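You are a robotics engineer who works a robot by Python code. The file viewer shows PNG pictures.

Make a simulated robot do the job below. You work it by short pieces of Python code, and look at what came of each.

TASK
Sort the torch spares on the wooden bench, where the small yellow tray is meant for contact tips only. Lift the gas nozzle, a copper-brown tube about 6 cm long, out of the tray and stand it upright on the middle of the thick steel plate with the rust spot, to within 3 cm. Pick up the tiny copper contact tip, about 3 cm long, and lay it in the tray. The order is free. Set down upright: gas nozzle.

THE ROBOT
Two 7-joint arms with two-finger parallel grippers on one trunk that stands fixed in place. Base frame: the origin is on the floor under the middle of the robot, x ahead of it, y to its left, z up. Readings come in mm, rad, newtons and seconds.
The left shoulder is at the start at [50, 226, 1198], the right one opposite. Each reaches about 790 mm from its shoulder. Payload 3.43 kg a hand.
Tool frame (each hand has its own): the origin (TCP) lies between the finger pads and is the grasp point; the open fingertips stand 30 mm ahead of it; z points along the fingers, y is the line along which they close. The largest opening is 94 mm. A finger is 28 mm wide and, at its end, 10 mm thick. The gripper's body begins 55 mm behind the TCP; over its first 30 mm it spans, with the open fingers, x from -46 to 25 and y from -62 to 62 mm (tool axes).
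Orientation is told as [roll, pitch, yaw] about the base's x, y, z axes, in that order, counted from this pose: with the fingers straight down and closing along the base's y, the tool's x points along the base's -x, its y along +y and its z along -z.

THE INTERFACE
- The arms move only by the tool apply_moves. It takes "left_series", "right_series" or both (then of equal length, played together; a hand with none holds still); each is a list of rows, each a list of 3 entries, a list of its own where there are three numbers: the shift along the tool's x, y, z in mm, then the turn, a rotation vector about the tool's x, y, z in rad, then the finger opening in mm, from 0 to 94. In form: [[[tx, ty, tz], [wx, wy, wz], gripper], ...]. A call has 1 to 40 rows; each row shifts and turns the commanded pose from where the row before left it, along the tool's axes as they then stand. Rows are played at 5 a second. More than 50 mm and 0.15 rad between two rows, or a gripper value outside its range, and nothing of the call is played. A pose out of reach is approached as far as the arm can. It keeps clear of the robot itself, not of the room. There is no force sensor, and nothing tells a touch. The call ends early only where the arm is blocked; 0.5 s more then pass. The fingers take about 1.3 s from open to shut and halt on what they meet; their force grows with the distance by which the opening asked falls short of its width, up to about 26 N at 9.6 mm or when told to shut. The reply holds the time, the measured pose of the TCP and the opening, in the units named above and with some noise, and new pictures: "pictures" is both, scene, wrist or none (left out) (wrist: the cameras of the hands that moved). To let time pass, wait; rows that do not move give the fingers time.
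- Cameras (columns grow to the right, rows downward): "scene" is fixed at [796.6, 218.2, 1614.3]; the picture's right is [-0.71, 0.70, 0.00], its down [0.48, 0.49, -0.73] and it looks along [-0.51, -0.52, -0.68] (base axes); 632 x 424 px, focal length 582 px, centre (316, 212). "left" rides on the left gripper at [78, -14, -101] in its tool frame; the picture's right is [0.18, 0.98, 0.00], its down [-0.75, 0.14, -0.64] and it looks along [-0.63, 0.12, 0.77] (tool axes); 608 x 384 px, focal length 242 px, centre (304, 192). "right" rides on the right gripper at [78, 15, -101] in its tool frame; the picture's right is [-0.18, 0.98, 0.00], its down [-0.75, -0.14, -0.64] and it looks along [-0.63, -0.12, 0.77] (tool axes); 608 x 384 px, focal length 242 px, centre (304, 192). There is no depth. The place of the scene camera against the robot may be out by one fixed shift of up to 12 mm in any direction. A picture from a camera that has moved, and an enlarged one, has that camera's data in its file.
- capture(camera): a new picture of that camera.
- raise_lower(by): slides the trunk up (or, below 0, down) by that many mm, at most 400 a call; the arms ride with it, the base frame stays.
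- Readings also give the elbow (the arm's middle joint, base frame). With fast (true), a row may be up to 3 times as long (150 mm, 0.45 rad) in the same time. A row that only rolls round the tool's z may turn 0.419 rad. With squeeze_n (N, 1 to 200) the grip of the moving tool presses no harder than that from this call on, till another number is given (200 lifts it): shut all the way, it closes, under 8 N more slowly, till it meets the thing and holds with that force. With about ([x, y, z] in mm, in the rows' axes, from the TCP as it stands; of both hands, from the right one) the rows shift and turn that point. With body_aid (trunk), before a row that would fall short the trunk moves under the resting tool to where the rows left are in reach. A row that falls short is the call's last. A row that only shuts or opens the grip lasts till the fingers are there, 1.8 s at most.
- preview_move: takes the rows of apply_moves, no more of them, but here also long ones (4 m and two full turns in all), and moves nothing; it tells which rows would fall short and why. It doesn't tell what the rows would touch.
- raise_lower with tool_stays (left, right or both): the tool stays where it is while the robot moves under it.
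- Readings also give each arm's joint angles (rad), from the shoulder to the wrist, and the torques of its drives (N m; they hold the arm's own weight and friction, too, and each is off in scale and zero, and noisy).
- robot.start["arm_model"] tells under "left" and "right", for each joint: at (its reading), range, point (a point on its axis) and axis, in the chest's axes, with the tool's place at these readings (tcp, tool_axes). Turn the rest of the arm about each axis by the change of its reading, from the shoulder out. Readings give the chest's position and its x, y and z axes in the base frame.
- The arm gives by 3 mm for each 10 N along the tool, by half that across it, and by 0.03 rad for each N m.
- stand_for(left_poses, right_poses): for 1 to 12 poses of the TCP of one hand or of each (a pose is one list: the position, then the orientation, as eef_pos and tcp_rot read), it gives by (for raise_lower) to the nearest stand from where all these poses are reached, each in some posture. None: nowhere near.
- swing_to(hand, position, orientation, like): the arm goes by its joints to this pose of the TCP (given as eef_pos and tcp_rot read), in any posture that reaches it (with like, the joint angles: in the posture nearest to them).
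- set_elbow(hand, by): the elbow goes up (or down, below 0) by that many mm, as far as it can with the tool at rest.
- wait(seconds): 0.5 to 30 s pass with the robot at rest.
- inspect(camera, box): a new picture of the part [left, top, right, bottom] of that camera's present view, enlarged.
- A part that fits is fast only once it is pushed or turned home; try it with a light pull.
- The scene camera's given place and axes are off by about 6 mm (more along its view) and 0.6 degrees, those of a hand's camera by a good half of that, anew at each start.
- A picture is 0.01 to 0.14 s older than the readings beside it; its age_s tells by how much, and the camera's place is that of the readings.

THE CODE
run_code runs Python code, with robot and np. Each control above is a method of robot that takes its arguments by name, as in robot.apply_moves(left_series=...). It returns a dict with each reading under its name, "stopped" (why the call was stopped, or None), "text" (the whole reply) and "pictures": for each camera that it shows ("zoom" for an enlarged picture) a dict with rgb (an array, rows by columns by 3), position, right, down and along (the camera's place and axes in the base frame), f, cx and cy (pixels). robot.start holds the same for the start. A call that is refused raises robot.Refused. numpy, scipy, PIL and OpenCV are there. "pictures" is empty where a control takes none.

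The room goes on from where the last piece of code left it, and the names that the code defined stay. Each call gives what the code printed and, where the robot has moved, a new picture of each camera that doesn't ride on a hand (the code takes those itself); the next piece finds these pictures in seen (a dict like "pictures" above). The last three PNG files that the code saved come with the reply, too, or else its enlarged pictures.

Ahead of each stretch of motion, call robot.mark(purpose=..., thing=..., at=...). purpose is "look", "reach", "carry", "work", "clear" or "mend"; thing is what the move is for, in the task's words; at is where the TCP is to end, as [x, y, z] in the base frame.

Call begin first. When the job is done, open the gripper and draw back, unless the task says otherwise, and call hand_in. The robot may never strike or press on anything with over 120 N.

Request:
begin()

```text
The code runs in /workdir/runs/start0.
clock: 0.0
left_eef_pos: [341.0, -64.2, 1189.8]
left_tcp_rot: [-0.001, 0.001, 0.0]
left_opening: 94.0
left_joint angles: [2.011, 0.066, -1.438, 1.581, -1.126, 1.714, -1.564]
left_joint torques: [10.83, 2.72, 5.01, -1.08, 0.03, 0.01, -0.05]
left_elbow: [321.2, 226.6, 1328.2]
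right_eef_pos: [353.7, -391.3, 1109.3]
right_tcp_rot: [0.0, -0.001, -0.001]
right_opening: 94.1
right_joint angles: [-0.169, 1.888, 0.314, 1.979, -1.23, 1.566, -2.656]
right_joint torques: [6.29, 8.65, 6.38, -1.89, 0.01, -0.03, -0.08]
right_elbow: [89.0, -509.3, 1294.7]
trunk travel left (down, up): [-225.0, 42.0]
chest position: [-0.6, 0.5, 1197.2]
chest axes: [[1.0, 0.0, 0.0], [0.0, 1.0, 0.0], [0.0, 0.0, 1.0]]
at 0 s; pictures: scene
```

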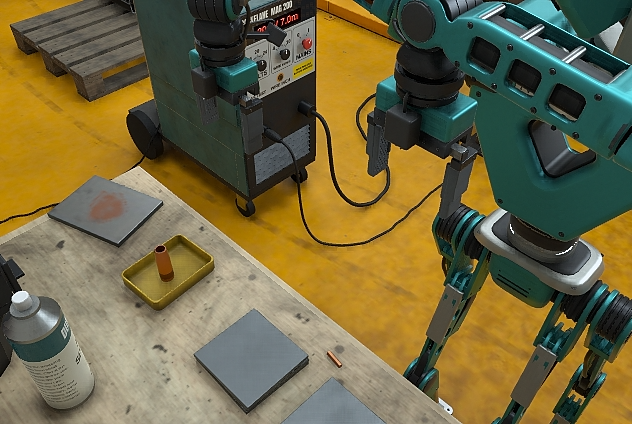

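```python
import numpy as np, json
from PIL import Image
print(robot.start.keys())
for k,v in robot.start.items():
    if k not in('pictures','text'): print(k, v)
P=robot.start['pictures']
for k,v in P['scene'].items():
    if k!='rgb': print(k,v)
L=robot.capture(camera='left'); R=robot.capture(camera='right')
for n,c in(('left',L),('right',R)):
    p=c['pictures'][n]
    print({k:v for k,v in p.items() if k!='rgb'})
    Image.fromarray(p['rgb']).resize((1216,768),Image.LANCZOS).save(f'{n}0.png')
Image.fromarray(P['scene']['rgb']).resize((1264,848),Image.LANCZOS).save('scene0.png')
```

```text
dict_keys(['stopped', 'text', 'clock', 'left_eef_pos', 'left_tcp_rot', 'left_opening', 'left_joint angles', 'left_joint torques', 'left_elbow', 'right_eef_pos', 'right_tcp_rot', 'right_opening', 'right_joint angles', 'right_joint torques', 'right_elbow', 'trunk travel left (down, up)', 'chest position', 'chest axes', 'pictures', 'arm_model'])
stopped None
clock 0.0
left_eef_pos [341.0, -64.2, 1189.8]
left_tcp_rot [-0.001, 0.001, 0.0]
left_opening 94.0
left_joint angles [2.011, 0.066, -1.438, 1.581, -1.126, 1.714, -1.564]
left_joint torques [10.83, 2.72, 5.01, -1.08, 0.03, 0.01, -0.05]
left_elbow [321.2, 226.6, 1328.2]
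right_eef_pos [353.7, -391.3, 1109.3]
right_tcp_rot [0.0, -0.001, -0.001]
right_opening 94.1
right_joint angles [-0.169, 1.888, 0.314, 1.979, -1.23, 1.566, -2.656]
right_joint torques [6.29, 8.65, 6.38, -1.89, 0.01, -0.03, -0.08]
right_elbow [89.0, -509.3, 1294.7]
trunk travel left (down, up) [-225.0, 42.0]
chest position [-0.6, 0.5, 1197.2]
chest axes [[1.0, 0.0, 0.0], [0.0, 1.0, 0.0], [0.0, 0.0, 1.0]]
arm_model {'left': {'at': [2.00992, 0.06632, -1.43833, 1.58074, -1.12626, 1.71444, -1.56451], 'range': [[-1.15192, 2.96706], [-0.40143, 2.56563], [-2.56563, 2.56563], [0.03491, 2.51327], [-2.86234, 2.86234], [-2.00713, 2.00713], [-3.00197, 3.00197]], 'point': [[50.0, 161.2, 0.0], [50.0, 225.6, 0.0], [132.3, 231.7, 38.7], [324.4, 226.0, 131.8], [342.0, 134.0, 153.8], [340.9, -63.8, 182.5], [340.9, -63.8, 127.5]], 'axis': [[0.0, -1.0, 0.0], [-0.4252, 0.0, 0.9051], [-0.9031, -0.0663, -0.4242], [0.4294, -0.1318, -0.8935], [0.0056, 0.9897, -0.1433], [1.0, -0.0056, 0.0001], [-0.0001, 0.0002, 1.0]], 'slides': [False, False, False, False, False, False, False], 'tcp': [340.9, -63.9, -7.5], 'tool_axes': [[-1.0, -0.0006, -0.0001], [-0.0006, 1.0, -0.0002], [0.0001, -0.0002, -1.0]]}, 'right': {'at': [-0.16912, 1.88914, 0.31364, 1.97938, -1.23028, 1.56626, -2.65604], 'range': [[-1.15192, 2.96706], [-0.40143, 2.56563], [-2.56563, 2.56563], [0.03491, 2.51327], [-2.86234, 2.86234], [-2.00713, 2.00713], [-3.00197, 3.00197]], 'point': [[50.0, -161.2, 0.0], [50.0, -225.6, 0.0], [54.8, -312.2, 28.1], [85.7, -512.2, 96.3], [177.8, -485.1, 102.6], [354.7, -391.9, 101.7], [354.7, -391.9, 46.7]], 'axis': [[0.0, -1.0, 0.0], [-0.9857, 0.0, 0.1684], [0.0527, -0.9498, 0.3085], [-0.1521, 0.2976, 0.9425], [0.8848, 0.466, -0.0044], [-0.466, 0.8848, -0.0003], [0.0003, -0.0002, -1.0]], 'slides': [False, False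, False, False, False, False, False], 'tcp': [354.7, -391.9, -88.3], 'tool_axes': [[-1.0, 0.0007, -0.0003], [0.0007, 1.0, -0.0002], [0.0003, -0.0002, -1.0]]}}
position [ 796.6  218.2 1614.3]
right [-0.7107  0.7035  0.    ]
down [ 0.4808  0.4857 -0.73  ]
along [-0.5136 -0.5188 -0.6834]
f 582.5
cx 316.0
cy 212.0
age_s 0.022
{'position': array([ 262.7,  -78.8, 1291.4]), 'right': array([-0.1851,  0.9827, -0.002 ]), 'down': array([0.7533, 0.1433, 0.6419]), 'along': array([ 0.6311,  0.1173, -0.7668]), 'f': 241.7, 'cx': 304.0, 'cy': 192.0, 'age_s': 0.033}
{'position': array([ 276.1, -378. , 1210.7]), 'right': array([ 1.846e-01,  9.828e-01, -8.000e-04]), 'down': array([ 0.7538, -0.1411,  0.6417]), 'along': array([ 0.6307, -0.1191, -0.7669]), 'f': 241.7, 'cx': 304.0, 'cy': 192.0, 'age_s': 0.044}
at 0 s; pictures: left0.png, right0.png, scene0.png
```

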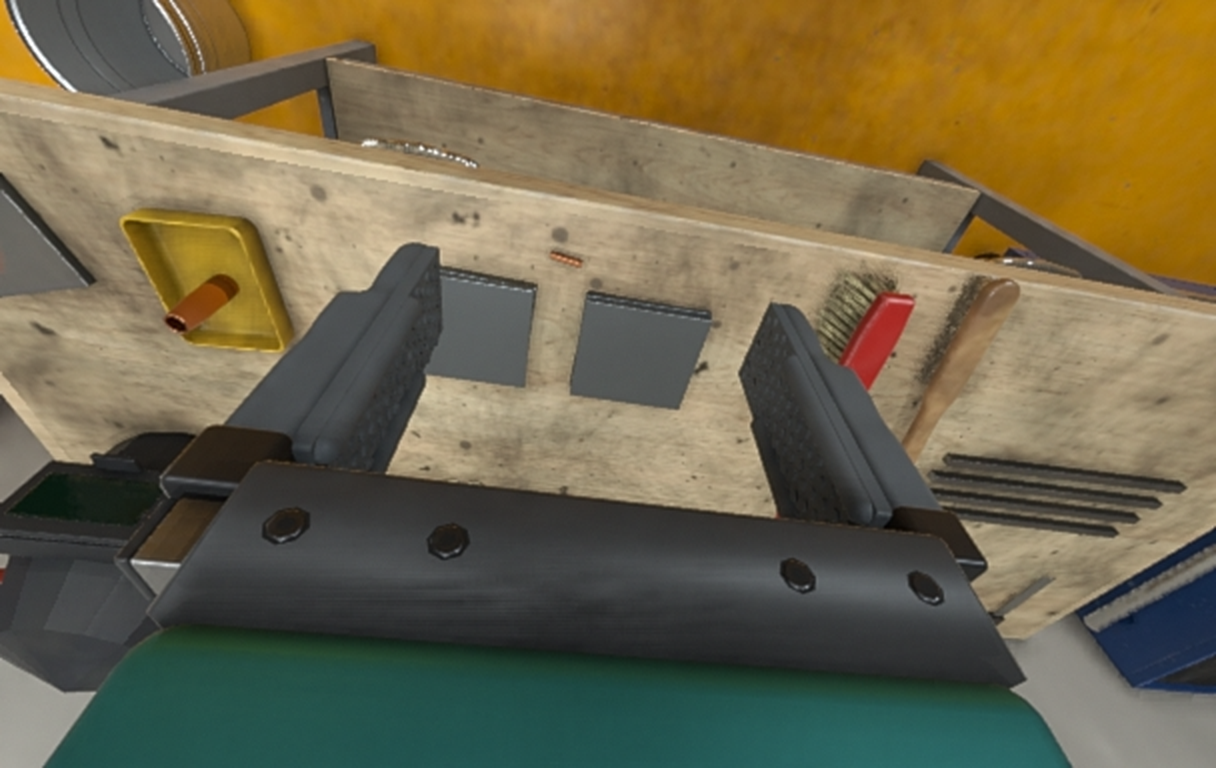

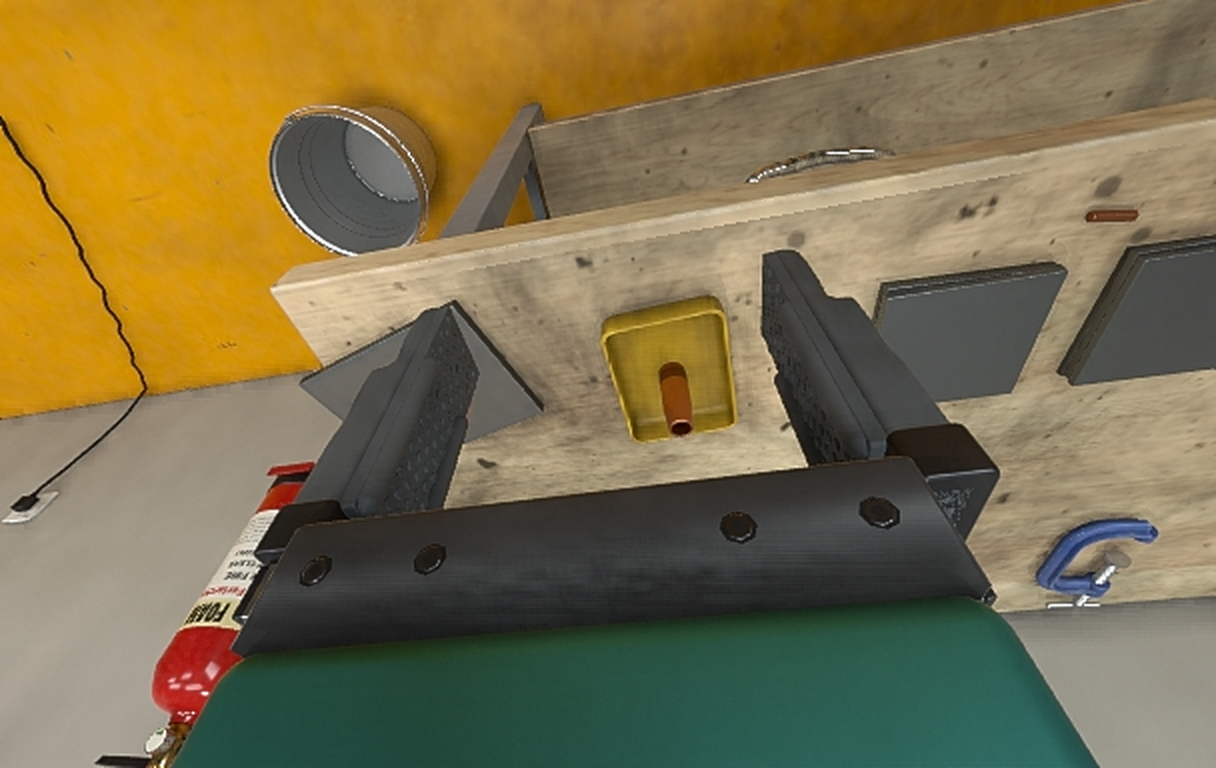

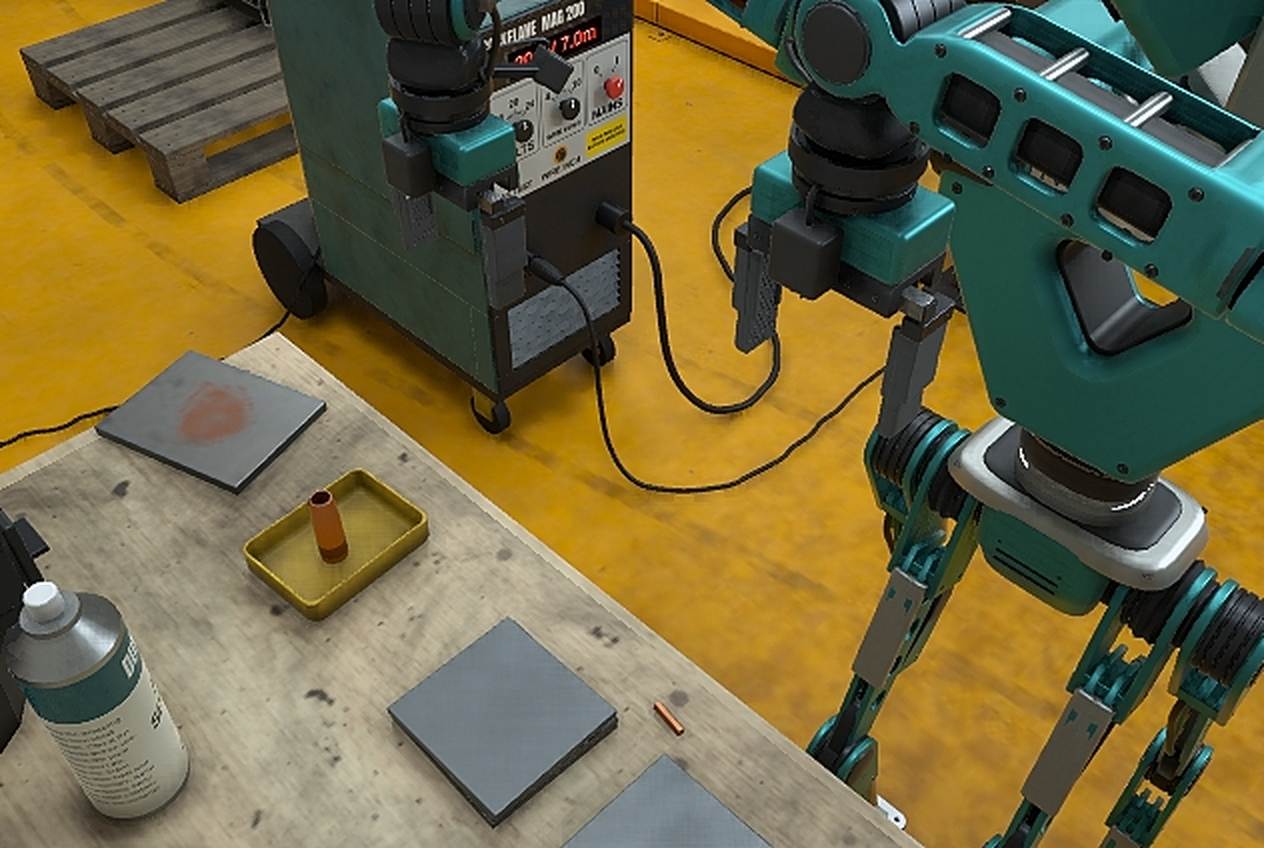

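```python
def zoom(cam,box,name=None):
    r=robot.inspect(camera=cam,box=box)
    p=r['pictures']['zoom']
    if name: Image.fromarray(p['rgb']).save(name)
    print(cam,box,p['rgb'].shape,{k:np.round(v,3) for k,v in p.items() if k!='rgb'})
    return p
zs1=zoom('scene',[110,220,230,320],'a.png')
zs2=zoom('scene',[35,160,175,260],'b.png')
zs3=zoom('scene',[290,325,380,395],'c.png')
```

```text
scene [110, 220, 230, 320] (424, 632, 3) {'position': array([ 796.6,  218.2, 1614.3]), 'right': array([-0.711,  0.704,  0.   ]), 'down': array([ 0.481,  0.486, -0.73 ]), 'along': array([-0.514, -0.519, -0.683]), 'f': np.float64(2469.7), 'cx': np.float64(935.0), 'cy': np.float64(-33.9), 'age_s': np.float64(0.022)}
scene [35, 160, 175, 260] (424, 632, 3) {'position': array([ 796.6,  218.2, 1614.3]), 'right': array([-0.711,  0.704,  0.   ]), 'down': array([ 0.481,  0.486, -0.73 ]), 'along': array([-0.514, -0.519, -0.683]), 'f': np.float64(2469.7), 'cx': np.float64(1210.6), 'cy': np.float64(220.5), 'age_s': np.float64(0.022)}
scene [290, 325, 380, 395] (424, 632, 3) {'position': array([ 796.6,  218.2, 1614.3]), 'right': array([-0.711,  0.704,  0.   ]), 'down': array([ 0.481,  0.486, -0.73 ]), 'along': array([-0.514, -0.519, -0.683]), 'f': np.float64(3528.1), 'cx': np.float64(200.9), 'cy': np.float64(-684.5), 'age_s': np.float64(0.022)}
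at 0 s; pictures: a.png, b.png, c.png
```

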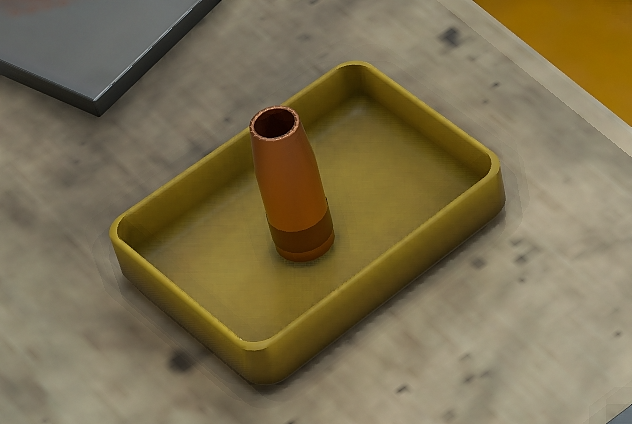

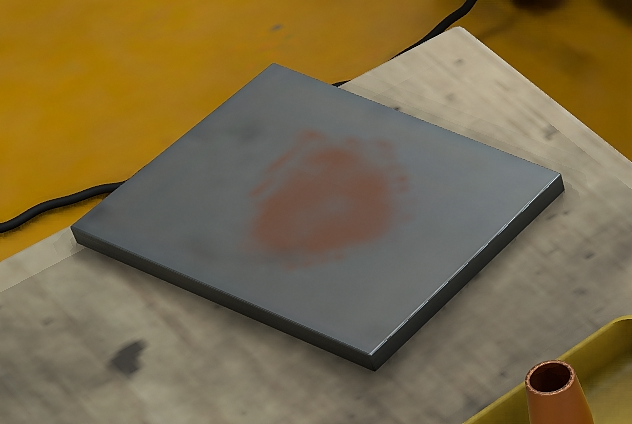

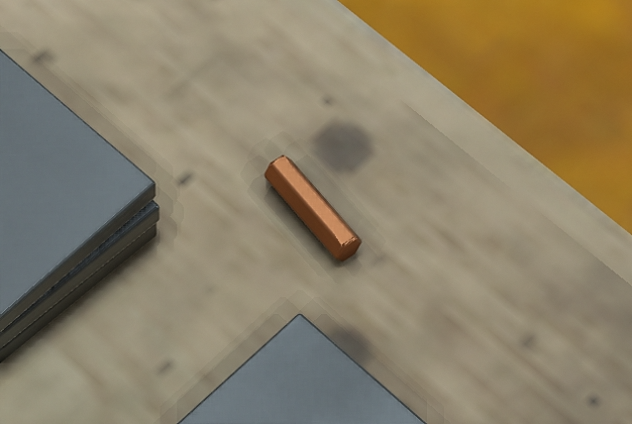

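```python
zr1=zoom('right',[280,135,400,230],'a.png')
zl1=zoom('left',[40,90,170,190],'b.png')
zl2=zoom('left',[235,100,335,165],'c.png')
```

```text
right [280, 135, 400, 230] (384, 608, 3) {'position': array([ 276.1, -378. , 1210.7]), 'right': array([ 0.185,  0.983, -0.001]), 'down': array([ 0.754, -0.141,  0.642]), 'along': array([ 0.631, -0.119, -0.767]), 'f': np.float64(977.0), 'cx': np.float64(158.5), 'cy': np.float64(230.4), 'age_s': np.float64(0.044)}
left [40, 90, 170, 190] (384, 608, 3) {'position': array([ 262.7,  -78.8, 1291.4]), 'right': array([-0.185,  0.983, -0.002]), 'down': array([0.753, 0.143, 0.642]), 'along': array([ 0.631,  0.117, -0.767]), 'f': np.float64(928.2), 'cx': np.float64(1068.2), 'cy': np.float64(391.7), 'age_s': np.float64(0.033)}
left [235, 100, 335, 165] (384, 608, 3) {'position': array([ 262.7,  -78.8, 1291.4]), 'right': array([-0.185,  0.983, -0.002]), 'down': array([0.753, 0.143, 0.642]), 'along': array([ 0.631,  0.117, -0.767]), 'f': np.float64(1428.0), 'cx': np.float64(416.2), 'cy': np.float64(543.5), 'age_s': np.float64(0.033)}
at 0 s; pictures: a.png, b.png, c.png
```

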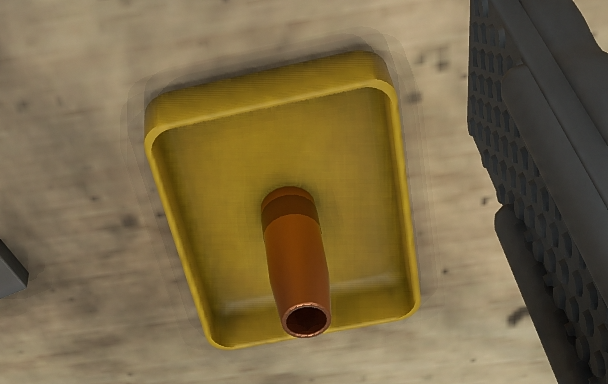

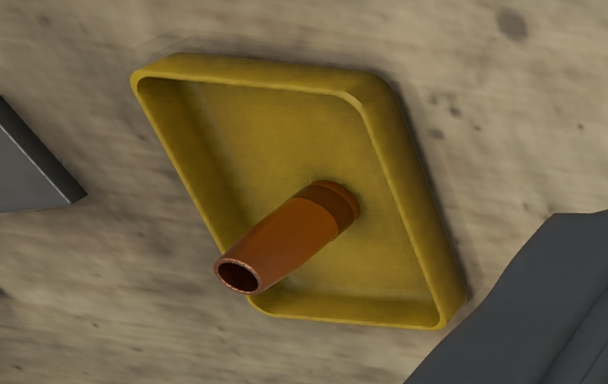

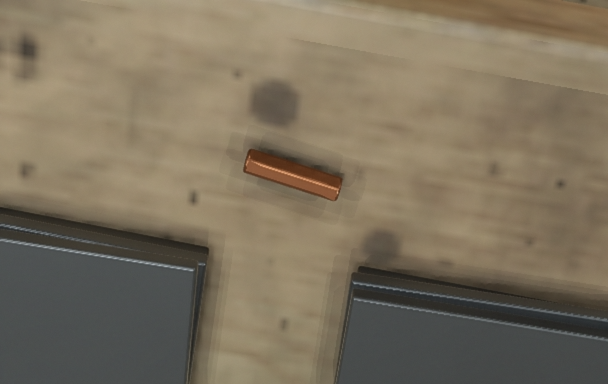

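```python
zr2=zoom('right',[508,80,608,145],'a.png')
zr3=zoom('right',[130,125,290,230],'b.png')
zl3=zoom('left',[0,70,110,160],'c.png')
```

```text
right [508, 80, 608, 145] (384, 608, 3) {'position': array([ 276.1, -378. , 1210.7]), 'right': array([ 0.185,  0.983, -0.001]), 'down': array([ 0.754, -0.141,  0.642]), 'along': array([ 0.631, -0.119, -0.767]), 'f': np.float64(1428.0), 'cx': np.float64(-1187.9), 'cy': np.float64(661.7), 'age_s': np.float64(0.044)}
right [130, 125, 290, 230] (384, 608, 3) {'position': array([ 276.1, -378. , 1210.7]), 'right': array([ 0.185,  0.983, -0.001]), 'down': array([ 0.754, -0.141,  0.642]), 'along': array([ 0.631, -0.119, -0.767]), 'f': np.float64(884.0), 'cx': np.float64(647.8), 'cy': np.float64(245.0), 'age_s': np.float64(0.044)}
left [0, 70, 110, 160] (384, 608, 3) {'position': array([ 262.7,  -78.8, 1291.4]), 'right': array([-0.185,  0.983, -0.002]), 'down': array([0.753, 0.143, 0.642]), 'along': array([ 0.631,  0.117, -0.767]), 'f': np.float64(1031.3), 'cx': np.float64(1297.1), 'cy': np.float64(520.5), 'age_s': np.float64(0.033)}
at 0 s; pictures: a.png, b.png, c.png
```

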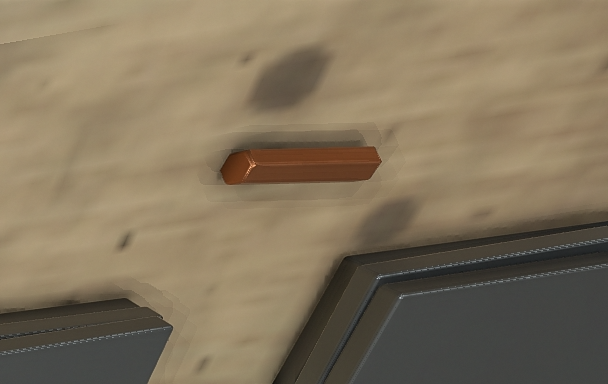

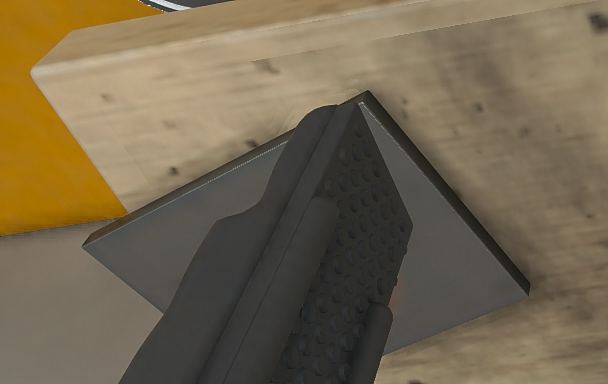

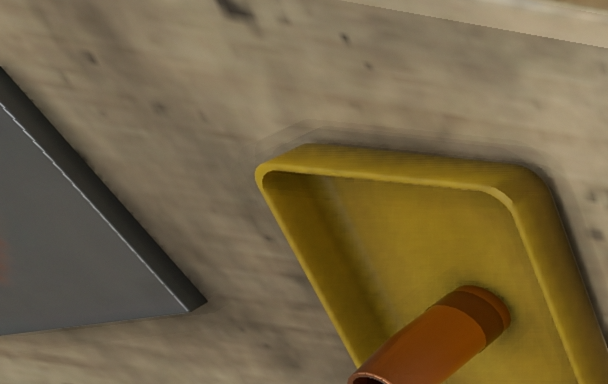

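```python
def ray(p,u,v):
    d=np.array(p['along'])+np.array(p['right'])*(u-p['cx'])/p['f']+np.array(p['down'])*(v-p['cy'])/p['f']
    return np.array(p['position'],float),d/np.linalg.norm(d)
def tri(*obs):
    A=np.zeros((3,3));b=np.zeros(3);rs=[]
    for p,u,v in obs:
        o,d=ray(p,u,v);M=np.eye(3)-np.outer(d,d);A+=M;b+=M@o;rs.append((o,M))
    x=np.linalg.solve(A,b)
    return x.round(1),[round(float(np.linalg.norm(M@(x-o))),1) for o,M in rs]
def onz(p,u,v,z):
    o,d=ray(p,u,v);return (o+d*(z-o[2])/d[2]).round(1)
def proj(p,X):
    w=np.array(X,float)-p['position'];zz=w@p['along']
    return np.array([p['cx']+p['f']*(w@p['right'])/zz,p['cy']+p['f']*(w@p['down'])/zz])
pts={
'nozzle top':[(zs1,274.5,123),(zr1,306,320),(zl1,238,276)],
'tip ctr':[(zs3,313,208),(zr2,302,165),(zl2,293,174)],
'spot big':[(zs3,343,147),(zr2,290,79),(zl2,274,103)],
'spot small':[(zs3,184,179),(zr2,125,240),(zl2,193,198)],
'spot tiny':[(zs3,328,101),(zr2,246,59),(zl2,237,74)],
'plate near top':[(zs2,371,356),(zr3,528,295),(zl3,189,311)],
'plate near bot':[(zs2,376,371),(zr3,530,284),(zl3,207,300)],
'knot':[(zs1,450,37),(zr3,598,22),(zl3,235,8)],
}
for k,o in pts.items():
    print(k,'all',tri(*o),'hands',tri(*o[1:]),'s+r',tri(o[0],o[1]),'s+l',tri(o[0],o[2]))
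```

```text
nozzle top all (array([ 533.6, -377.3,  965.6]), [5.4, 6.4, 1.7]) hands (array([ 526.3, -372.8,  970.6]), [2.5, 2.5]) s+r (array([ 534.2, -376.5,  965. ]), [5.8, 5.8]) s+l (array([ 535.8, -382.7,  963.9]), [1.3, 1.3])
tip ctr all (array([452.9, -83.4, 902.5]), [6.1, 3.3, 3.1]) hands (array([451. , -80.7, 902.4]), [0.3, 0.3]) s+r (array([453.3, -85.2, 903.6]), [4.6, 4.6]) s+l (array([454.4, -84.7, 900.5]), [4.4, 4.4])
spot big all (array([434. , -91.5, 899.1]), [6.2, 3.4, 3.0]) hands (array([432. , -88.8, 899.3]), [0.3, 0.3]) s+r (array([434.5, -93.2, 900.3]), [4.7, 4.7]) s+l (array([435.5, -92.9, 896.7]), [4.4, 4.4])
spot small all (array([ 467.2, -111.5,  899. ]), [6.2, 3.9, 2.6]) hands (array([ 465.1, -108.9,  899.2]), [0.8, 0.8]) s+r (array([ 467.4, -113.1,  899.9]), [4.9, 4.9]) s+l (array([ 469.1, -113. ,  897.2]), [4.2, 4.2])
spot tiny all (array([ 427.5, -102.7,  899.4]), [6.1, 3.3, 3.1]) hands (array([ 425.5, -100.1,  899.5]), [0.2, 0.2]) s+r (array([ 428.1, -104.5,  900.7]), [4.6, 4.6]) s+l (array([ 428.9, -104.2,  896.9]), [4.4, 4.4])
plate near top all (array([ 553.8, -493.3,  904.8]), [4.9, 6.9, 2.3]) hands (array([ 545.1, -485.5,  912.6]), [3.3, 3.3]) s+r (array([ 554.2, -492.9,  903.3]), [5.8, 5.8]) s+l (array([ 555.8, -498.4,  904.4]), [0.8, 0.8])
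plate near bot all (array([ 553.9, -493.2,  896.2]), [4.9, 6.5, 1.9]) hands (array([ 545.3, -485.5,  903.9]), [2.8, 2.8]) s+r (array([ 554.3, -492.7,  895.2]), [5.6, 5.6]) s+l (array([ 555.7, -498.6,  895.1]), [1.0, 1.0])
knot all (array([ 426.4, -430.6,  896.1]), [6.7, 6.7, 0.7]) hands (array([ 420.9, -424.3,  902.8]), [2.0, 2.0]) s+r (array([ 426.8, -430.3,  896.1]), [6.7, 6.7]) s+l (array([ 428.1, -437.7,  892.3]), [2.4, 2.4])
at 0 s; pictures: none, as the robot has not moved
```

```python
import cv2
S0=robot.capture(camera='scene')['pictures']['scene']; L0=L['pictures']['left']; R0=R['pictures']['right']
def ortho(p,z,x0,x1,y0,y1,s=1.0):
    # rows: x descending (far at top), cols: y descending (left at left)
    xs=np.arange(x1,x0,-1/s); ys=np.arange(y1,y0,-1/s)
    X,Y=np.meshgrid(xs,ys,indexing='ij')
    W=np.stack([X,Y,np.full_like(X,z)],-1)-p['position']
    zz=W@p['along']
    u=p['cx']+p['f']*(W@p['right'])/zz-0.5; v=p['cy']+p['f']*(W@p['down'])/zz-0.5
    return cv2.remap(p['rgb'],u.astype(np.float32),v.astype(np.float32),cv2.INTER_CUBIC)
def grid(im,x0,x1,y0,y1,s,step=50):
    im=im.copy()
    for x in range(int(np.ceil(x0/step))*step,int(x1)+1,step):
        r=int((x1-x)*s); cv2.line(im,(0,r),(im.shape[1],r),(0,255,255),1); cv2.putText(im,str(x),(2,r-2),0,0.4,(255,0,0),1)
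    for y in range(int(np.ceil(y0/step))*step,int(y1)+1,step):
        c=int((y1-y)*s); cv2.line(im,(c,0),(c,im.shape[0]),(0,255,255),1); cv2.putText(im,str(y),(c+2,12),0,0.4,(255,0,0),1)
    return im
B=(350,800,-700,50)
for n,p in(('a',S0),('b',L0),('c',R0)):
    Image.fromarray(grid(ortho(p,900,*B,1.6),*B,1.6)).save(n+'.png')
```

```text
at 0 s; pictures: a.png, b.png, c.png
```

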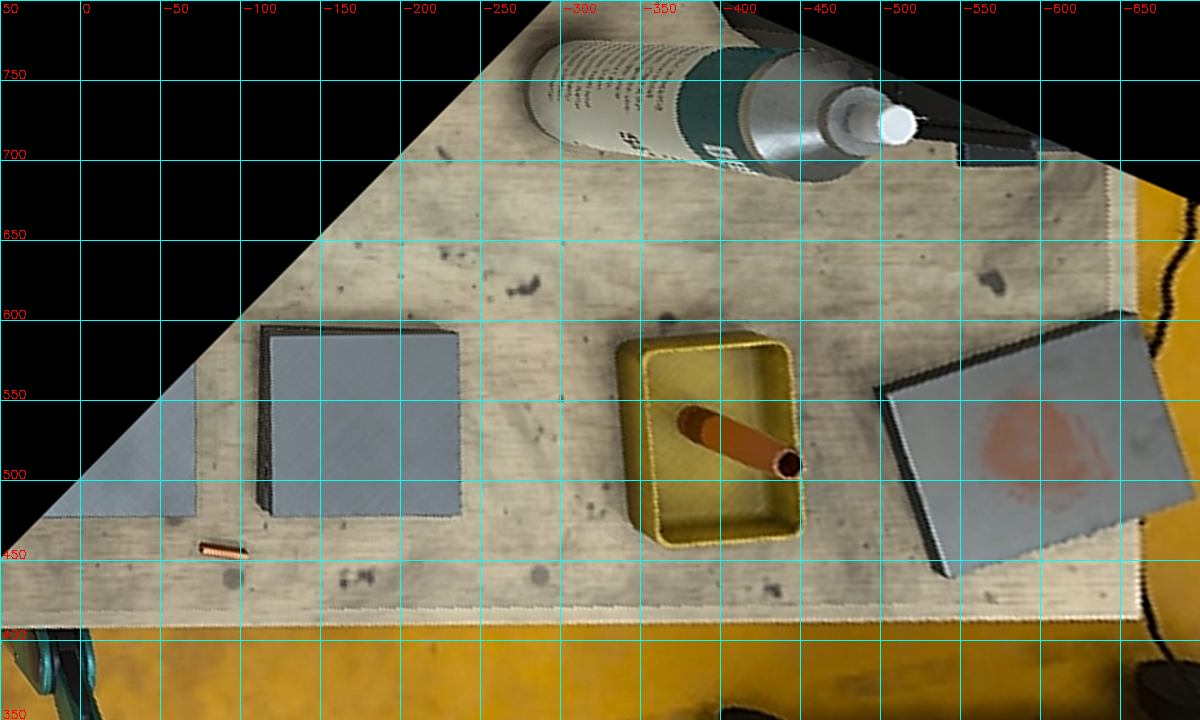

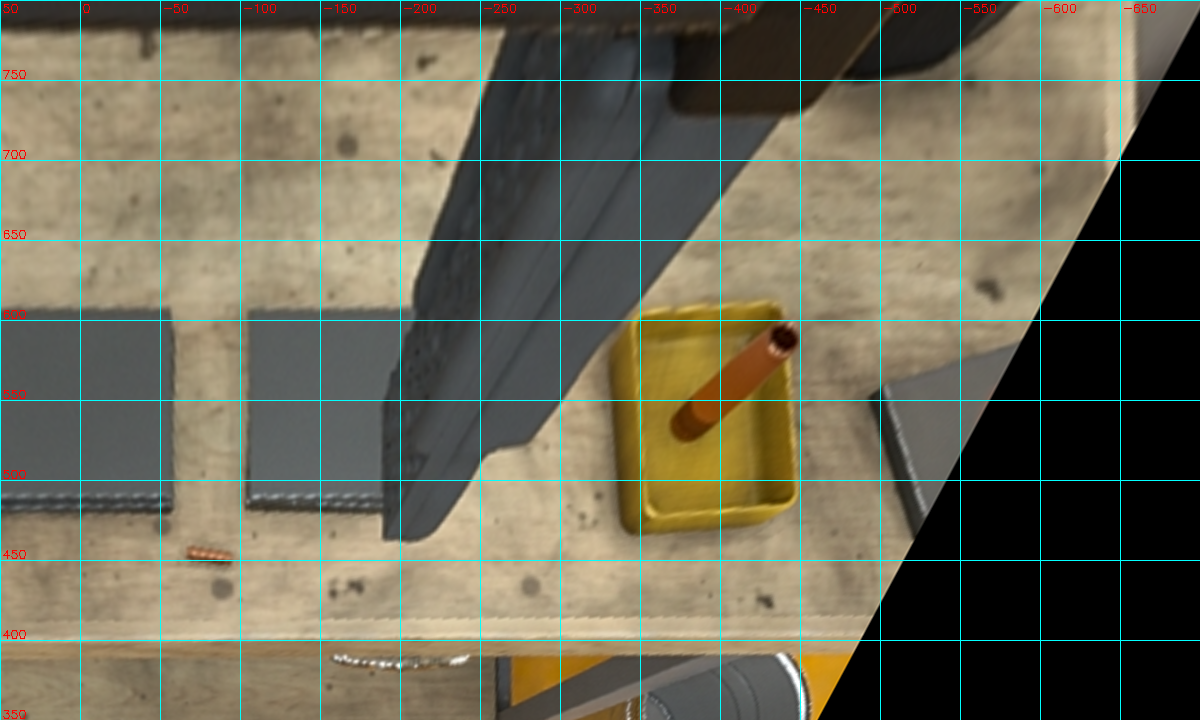

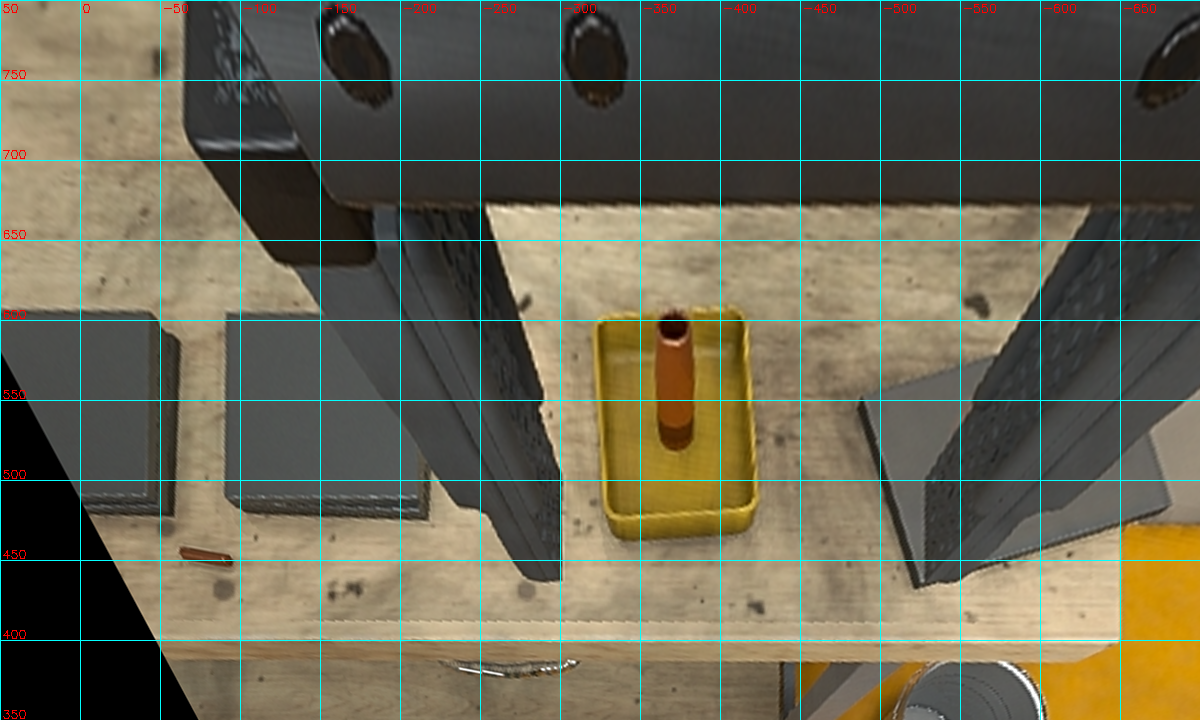

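```python
zsf1=zoom('scene',[185,85,285,160],'a.png')
zsf2=zoom('scene',[350,105,490,225],'b.png')
zrf=zoom('right',[190,110,450,270],'c.png')
for nm,tcp,z in(('R',robot.start['right_eef_pos'],zsf1),('L',robot.start['left_eef_pos'],zsf2),('Rown',robot.start['right_eef_pos'],zrf)):
    for sy in(-1,1):
        print(nm,sy,[proj(z,np.array(tcp)+[sx*14,sy*47,-30]).round(0) for sx in(-1,0,1)])
```

```text
scene [185, 85, 285, 160] (424, 632, 3) {'position': array([ 796.6,  218.2, 1614.3]), 'right': array([-0.711,  0.704,  0.   ]), 'down': array([ 0.481,  0.486, -0.73 ]), 'along': array([-0.514, -0.519, -0.683]), 'f': np.float64(3292.9), 'cx': np.float64(773.9), 'cy': np.float64(718.0), 'age_s': np.float64(0.022)}
scene [350, 105, 490, 225] (424, 632, 3) {'position': array([ 796.6,  218.2, 1614.3]), 'right': array([-0.711,  0.704,  0.   ]), 'down': array([ 0.481,  0.486, -0.73 ]), 'along': array([-0.514, -0.519, -0.683]), 'f': np.float64(2058.0), 'cx': np.float64(-51.5), 'cy': np.float64(378.1), 'age_s': np.float64(0.022)}
right [190, 110, 450, 270] (384, 608, 3) {'position': array([ 276.1, -378. , 1210.7]), 'right': array([ 0.185,  0.983, -0.001]), 'down': array([ 0.754, -0.141,  0.642]), 'along': array([ 0.631, -0.119, -0.767]), 'f': np.float64(565.2), 'cx': np.float64(266.6), 'cy': np.float64(196.7), 'age_s': np.float64(0.044)}
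R -1 [array([294., 200.]), array([255., 220.]), array([216., 240.])]
R 1 [array([512., 340.]), array([473., 362.]), array([433., 385.])]
L -1 [array([239., 224.]), array([213., 242.]), array([187., 260.])]
L 1 [array([462., 353.]), array([437., 373.]), array([411., 394.])]
Rown -1 [array([86., 90.]), array([105., 134.]), array([123., 174.])]
Rown 1 [array([452.,  27.]), array([451.,  78.]), array([450., 123.])]
at 0 s; pictures: a.png, b.png, c.png
```

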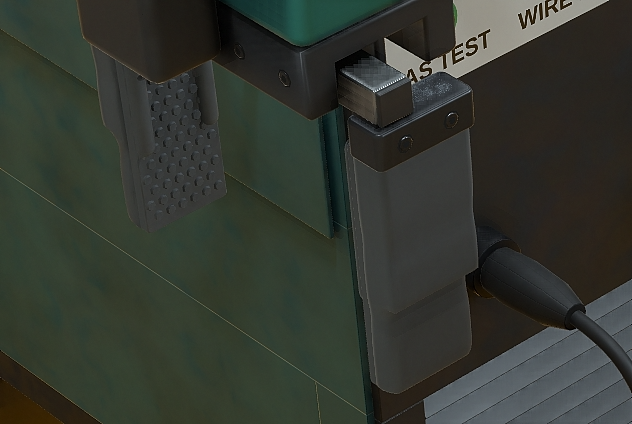

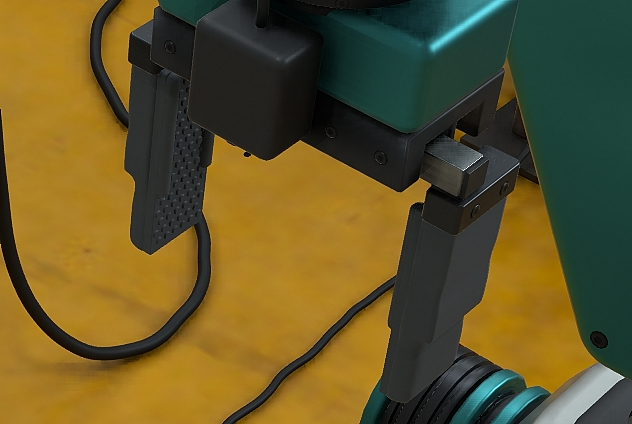

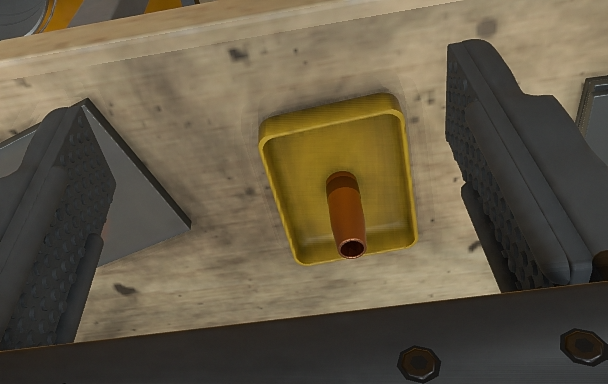

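```python
def bright(p,g=0.55):
    return (255*(p['rgb']/255.)**g).astype(np.uint8)
f1=zoom('right',[195,140,275,205]); f2=zoom('right',[355,115,435,180])
f3=zoom('left',[175,110,255,175]); f4=zoom('left',[345,140,425,205])
Image.fromarray(np.vstack([np.hstack([bright(f1),bright(f2)]),np.hstack([bright(f3),bright(f4)])])).save('a.png')
Image.fromarray(np.hstack([bright(zsf1),bright(zsf2)])).save('b.png')
```

```text
right [195, 140, 275, 205] (384, 608, 3) {'position': array([ 276.1, -378. , 1210.7]), 'right': array([ 0.185,  0.983, -0.001]), 'down': array([ 0.754, -0.141,  0.642]), 'along': array([ 0.631, -0.119, -0.767]), 'f': np.float64(1428.0), 'cx': np.float64(711.6), 'cy': np.float64(307.2), 'age_s': np.float64(0.044)}
right [355, 115, 435, 180] (384, 608, 3) {'position': array([ 276.1, -378. , 1210.7]), 'right': array([ 0.185,  0.983, -0.001]), 'down': array([ 0.754, -0.141,  0.642]), 'along': array([ 0.631, -0.119, -0.767]), 'f': np.float64(1428.0), 'cx': np.float64(-233.6), 'cy': np.float64(454.9), 'age_s': np.float64(0.044)}
left [175, 110, 255, 175] (384, 608, 3) {'position': array([ 262.7,  -78.8, 1291.4]), 'right': array([-0.185,  0.983, -0.002]), 'down': array([0.753, 0.143, 0.642]), 'along': array([ 0.631,  0.117, -0.767]), 'f': np.float64(1428.0), 'cx': np.float64(829.8), 'cy': np.float64(484.4), 'age_s': np.float64(0.033)}
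left [345, 140, 425, 205] (384, 608, 3) {'position': array([ 262.7,  -78.8, 1291.4]), 'right': array([-0.185,  0.983, -0.002]), 'down': array([0.753, 0.143, 0.642]), 'along': array([ 0.631,  0.117, -0.767]), 'f': np.float64(1428.0), 'cx': np.float64(-174.5), 'cy': np.float64(307.2), 'age_s': np.float64(0.033)}
at 0 s; pictures: a.png, b.png
```

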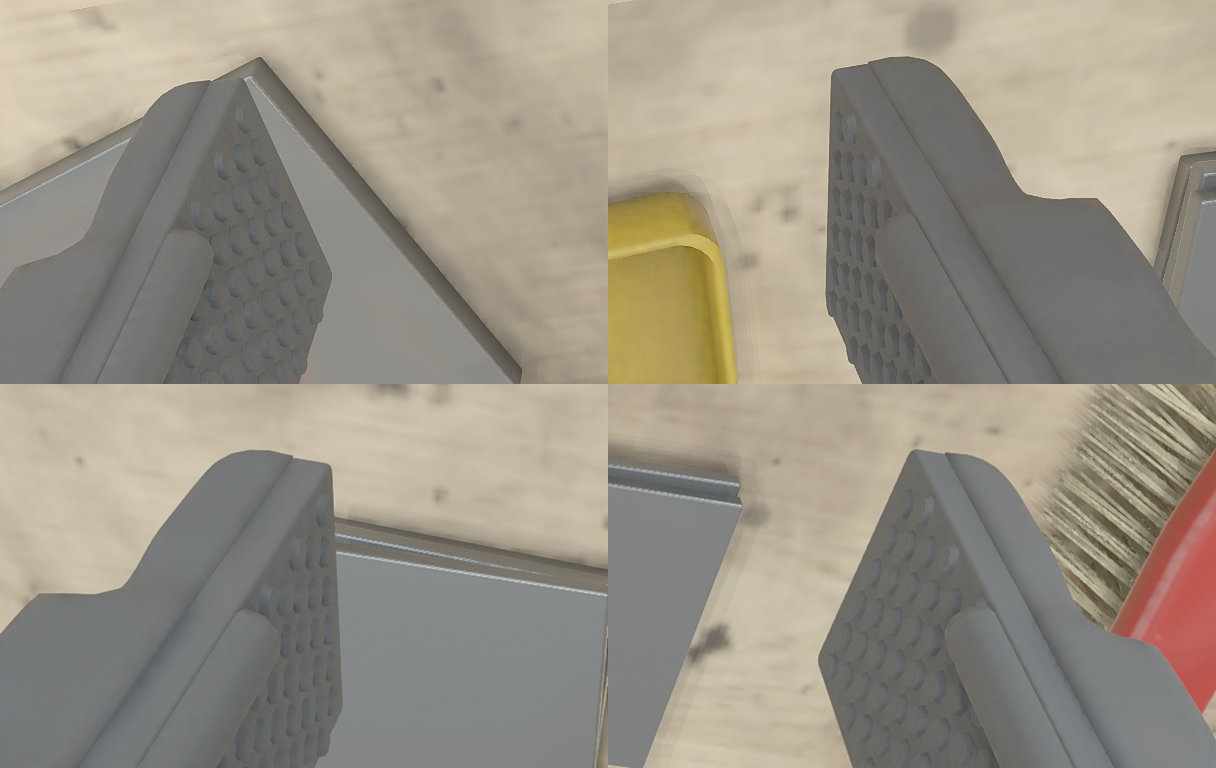

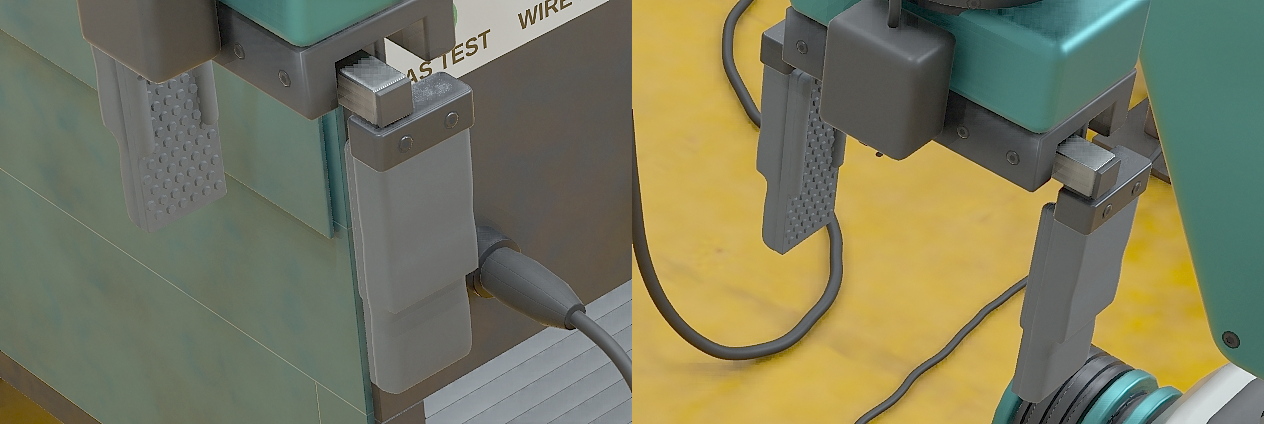

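```python
from scipy.spatial.transform import Rotation as Rot
from scipy.optimize import least_squares
R0m=np.diag([-1.,1,-1])
def toolR(rpy): return Rot.from_euler('xyz',rpy).as_matrix()@R0m
# bench features by template matching in orthos
feat=[(438,-95),(439,-178),(437,-165),(440,-288),(431,-433),(623,-569),(621,-278),(705,-226),(470,-114),(496,-328),(483,-318),(427,-568),(601,-367),(525,-449),(429,-105),(474,-58)]
def patch(p,x,y,h,s=3,z=900):
    im=ortho(p,z,x-h,x+h,y-h,y+h,s); return cv2.cvtColor(im,cv2.COLOR_RGB2GRAY).astype(np.float32)
def zoomat(cam,base,X,half):
    u,v=proj(base,X); H,W=base['rgb'].shape[:2]
    if not(3<u<W-3 and 3<v<H-3): return None
    b=[int(max(0,u-half)),int(max(0,v-half)),int(min(W,u+half)),int(min(H,v+half))]
    return robot.inspect(camera=cam,box=b)['pictures']['zoom']
obs=[];tiles=[]
for i,(x,y) in enumerate(feat):
    ps=zoomat('scene',S0,[x,y,900],36)
    t=patch(ps,x,y,14); row=[cv2.resize(t,(84,84))]
    o=[('scene',ps,*proj(ps,[x,y,900]))]
    for cam,base,off in(('left',L0,(-6,7)),('right',R0,(-8,9))):
        ph=zoomat(cam,base,[x+off[0],y+off[1],900],32)
        if ph is None: row.append(np.zeros((84,84),np.float32)); continue
        im=patch(ph,x+off[0],y+off[1],22)
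        m=cv2.matchTemplate(cv2.GaussianBlur(im,(0,0),1.5),cv2.GaussianBlur(t,(0,0),1.5),cv2.TM_CCOEFF_NORMED)
        _,mx,_,(c,r)=cv2.minMaxLoc(m)
        X=[x+off[0]-(r-24)/3,y+off[1]-(c-24)/3,900]
        row.append(im[r:r+84,c:c+84])
        print(i,cam,round(mx,2),np.round(np.array(X[:2])-[x,y],1))
        if mx>0.8: o.append((cam,ph,*proj(ph,X)))
    tiles.append(np.vstack(row))
    obs.append(o)
Image.fromarray(np.hstack(tiles).astype(np.uint8)).save('a.png')
```

```text
0 left 0.96 [-6.3  7. ]
0 right 0.95 [-7.  6.]
1 left 1.0 [-6.3  6.7]
1 right 1.0 [-7.7  7.3]
2 left 1.0 [-6.3  6.7]
2 right 1.0 [-7.7  7.3]
3 left 1.0 [-6.7  5.7]
3 right 0.24 [-12.7   9.7]
4 left 1.0 [-7.   4.7]
4 right 1.0 [-10.7  10.3]
5 left 1.0 [-4.7  2.3]
5 right 1.0 [-14.7   9.7]
6 left 0.12 [-14.  -1.]
6 right 0.22 [-9.7 17. ]
7 left 0.62 [-1.  6.]
7 right 0.13 [-11.3  17. ]
8 left 0.78 [-0.3 10.3]
8 right 0.78 [-2.7 10.7]
9 left 0.99 [-6.   4.7]
9 right 0.89 [-10.    7.7]
10 left 0.98 [-6.  5.]
10 right 0.46 [-15.3   1.3]
11 right 0.94 [-12.  12.]
12 left 0.83 [ 0.7 -1. ]
12 right 0.8 [0. 1.]
13 left 0.69 [-5.7  2. ]
13 right 0.31 [-3.  1.]
14 left 1.0 [-6.3  7.3]
14 right 1.0 [-7.   6.3]
15 left 0.78 [ 2.  11.3]
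15 right 0.72 [0.  8.7]
at 0 s; pictures: a.png
```

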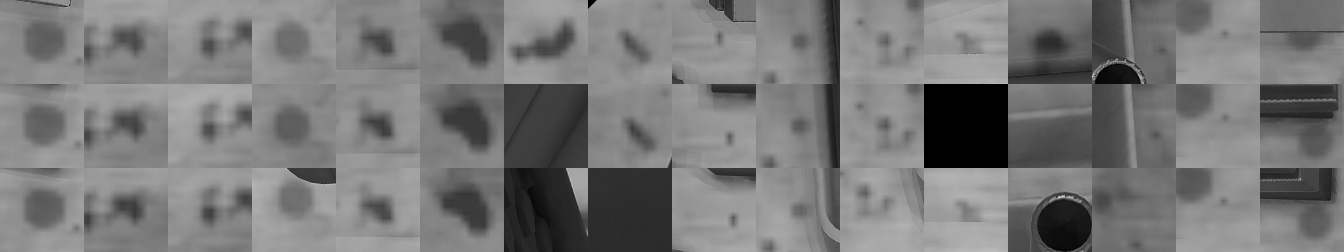

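```python
st=robot.start
HP={'left':(np.array(st['left_eef_pos']),toolR(st['left_tcp_rot'])),'right':(np.array(st['right_eef_pos']),toolR(st['right_tcp_rot']))}
def tag(p,cam,pose=None):
    p['cam']=cam
    if cam!='scene': p['pose']=pose if pose is not None else HP[cam]
    return p
for p in(zs1,zs2,zs3,zsf1,zsf2,S0): tag(p,'scene')
for p in(zr1,zr2,zr3,f1,f2,R0): tag(p,'right')
for p in(zl1,zl2,zl3,f3,f4,L0): tag(p,'left')
bench=[]
for i in(0,1,2,3,4,5,9,10,11,14):
    bench.append([(tag(p,c),u,v) for c,p,u,v in obs[i]])
bench.append(pts['spot small'])
free=[pts['nozzle top'],pts['plate near top'],pts['tip ctr']]
fing=[(f1,'right',1,-1,245,77),(f1,'right',-1,-1,333,275),(f2,'right',1,1,224,69),(f2,'right',-1,1,218,305),
      (f3,'left',1,-1,331,80),(f3,'left',-1,-1,343,324),(f4,'left',1,1,306,65),(f4,'left',-1,1,210,276),
      (zsf1,'right',1,-1,227,192),(zsf1,'right',-1,-1,149,233),(zsf2,'left',1,-1,200,219),(zsf2,'left',-1,-1,151,254)]
IDX={'scene':0,'left':6,'right':12}
def fix(p,c):
    e=c[IDX[p['cam']]:IDX[p['cam']]+6]; q=dict(p)
    if p['cam']=='scene': dp=e[:3]; dr=e[3:]
    else: Rm=p['pose'][1]; dp=Rm@e[:3]; dr=Rm@e[3:]
    Q=Rot.from_rotvec(dr).as_matrix()
    q['position']=np.array(p['position'])+dp
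    for k in('right','down','along'): q[k]=Q@np.array(p[k])
    return q
def ang(p,c,X,u,v):
    q=fix(p,c); return (proj(q,X)-[u,v])/q['f']*np.linalg.norm(np.array(X)-q['position'])
def BA(bench,free,fing):
    nb,nf=len(bench),len(free)
    x0=np.r_[np.zeros(18),900,13.5,30,47,np.ravel([onz(o[0][0],o[0][1],o[0][2],900)[:2] for o in bench]),np.ravel([tri(*o)[0] for o in free])]
    def res(x):
        c=x[:18];zb,w,l,h=x[18:22];r=[]
        r+=list(c[:3]/7)+list(c[3:6]/0.008)
        for k in(6,12): r+=list(c[k:k+3]/2.5)+list(c[k+3:k+6]/0.005)
        r+=[(w-13.5)/1,(l-30)/0.7,(h-47)/0.5]
        for i,o in enumerate(bench):
            X=[*x[22+2*i:24+2*i],zb]
            for p,u,v in o: r+=list(ang(p,c,X,u,v)/0.5)
        for i,o in enumerate(free):
            X=x[22+2*nb+3*i:25+2*nb+3*i]
            for p,u,v in o: r+=list(ang(p,c,X,u,v)/0.6)
        for p,hd,sx,sy,u,v in fing:
            T,Rm=HP[hd]; X=T+Rm@[sx*w,sy*h,l]
            r+=list(ang(p,c,X,u,v)/(1.0 if p['cam']=='scene' else 0.4))
        return np.array(r)
    s=least_squares(res,x0,x_scale=np.r_[np.tile([1,1,1,.002,.002,.002],3),np.ones(len(x0)-18)],loss='soft_l1')
    cov=np.linalg.inv(s.jac.T@s.jac); sd=np.sqrt(np.diag(cov))
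    print('cams',s.x[:18].reshape(3,6).round(4)); print('zb,w,l,h',s.x[18:22].round(2),sd[18:22].round(2))
    print('free',s.x[22+2*nb:].reshape(-1,3).round(1),sd[22+2*nb:].reshape(-1,3).round(1))
    r=res(s.x);print('rms',np.sqrt(np.mean(r**2)).round(2),'max',np.abs(r).max().round(2),'fing',r[-2*len(fing):].round(1))
    return s.x
np.set_printoptions(suppress=True,linewidth=160)
sol=BA(bench,free,fing); C=sol[:18]
```

```text
cams [[-9.4982 -1.0543 -4.9871  0.0036 -0.0001 -0.0119]
 [-2.3866  2.5694  6.2583  0.0002  0.0071  0.0085]
 [ 3.807   1.4948  1.081  -0.0015 -0.0043 -0.0019]]
zb,w,l,h [900.08  13.62  29.67  47.5 ] [1.3  0.18 0.78 0.29]
free [[ 523.3 -370.1  967.4]
 [ 541.8 -483.1  909. ]
 [ 446.9  -79.6  903.6]] [[0.8 0.7 1.3]
 [0.9 1.1 1.4]
 [1.  0.6 1.4]]
rms 0.5 max 2.5 fing [-0.4 -0.   0.4  0.3 -0.1  0.1  0.1 -1.5  0.2  0.2 -0.   0.5 -0.4 -0.2  0.  -0.1  0.1  0.2  0.3 -0.2  0.3 -0.1 -0.4  0.1]
at 0 s; pictures: none, as the robot has not moved
```

```python
F=lambda p:fix(p,C)
pc=np.array([onz(F(zs2),u,v,909) for u,v in[(371,356),(560,175),(274,63),(70,227)]]);print('plate',pc,pc.mean(0),np.linalg.norm(pc-np.roll(pc,1,0),axis=1))
print('plate bot',tri(*[(F(p),u,v) for p,u,v in pts['plate near bot']]))
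print('tip A',tri((F(zs3),277,168),(F(zr2),237,167),(F(zl2),247,161)))
print('tip B',tri((F(zs3),347,248),(F(zr2),372,163),(F(zl2),339,187)))
print('tray rim corners')
for o in([(zs1,353,63),(zr1,147,135),(zl1,133,77)],[(zs1,499,163),(zr1,389,87),(zl1,358,99)],[(zs1,256,349),(zr1,416,312),(zl1,443,327)],[(zs1,110,232),(zr1,219,346)]):
    print(tri(*[(F(p),u,v) for p,u,v in o]))
print('nozzle base',onz(F(zs1),304,240,903), 'dia',np.linalg.norm(onz(F(zs1),270,226,916)-onz(F(zs1),331,209,916)))
print('stack1 corner top',tri((F(zs3),155,183),(F(zr2),172,326),(F(zl2),195,270)))
print('stack2 corner top',tri((F(zs3),300,314),(F(zr2),401,297),(F(zl2),354,298)))
print('stack bottoms',onz(F(zl2),208,248,900),onz(F(zl2),358,267,900),onz(F(zr2),345,256,900),onz(F(zr2),125,298,900))
B=(380,640,-690,0)
Image.fromarray(grid(ortho(F(S0),900,*B,1.8),*B,1.8)).save('a.png')
B=(410,500,-140,-20)
Image.fromarray(np.hstack([grid(ortho(F(p),903.5,*B,4),*B,4,10) for p in(zs3,zl2)])).save('b.png')
```

```text
plate [[ 541.9 -482.8  909. ]
 [ 429.3 -518.7  909. ]
 [ 475.8 -670.5  909. ]
 [ 589.7 -635.1  909. ]] [ 509.175 -576.775  909.   ] [159.62496672 118.18447445 158.7623696  119.27434762]
plate bot (array([ 541.9, -483. ,  900.4]), [0.1, 0.4, 0.3])
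tip A (array([445.1, -93. , 903.4]), [0.1, 0.1, 0.1])
tip B (array([448.8, -66.2, 904.1]), [0.8, 0.6, 0.7])
tray rim corners
(array([ 465.6, -415.9,  923.5]), [0.3, 0.3, 0.3])
(array([ 459.4, -331.2,  925.4]), [0.8, 0.7, 1.2])
(array([ 571.7, -324.1,  924.4]), [0.2, 0.1, 0.3])
(array([ 578.2, -407. ,  923.4]), [0.4, 0.4])
nozzle base [ 523.4 -371.1  903. ] dia 22.520435164534483
stack1 corner top (array([ 474.3, -103.8,  917.3]), [0.2, 0.2, 0.2])
stack2 corner top (array([475.5, -57.4, 917.6]), [0.1, 0.2, 0.1])
stack bottoms [ 476.4 -101.9  900. ] [474.7 -56.8 900. ] [474.2 -56.2 900. ] [ 476.3 -101.7  900. ]
at 0 s; pictures: a.png, b.png
```

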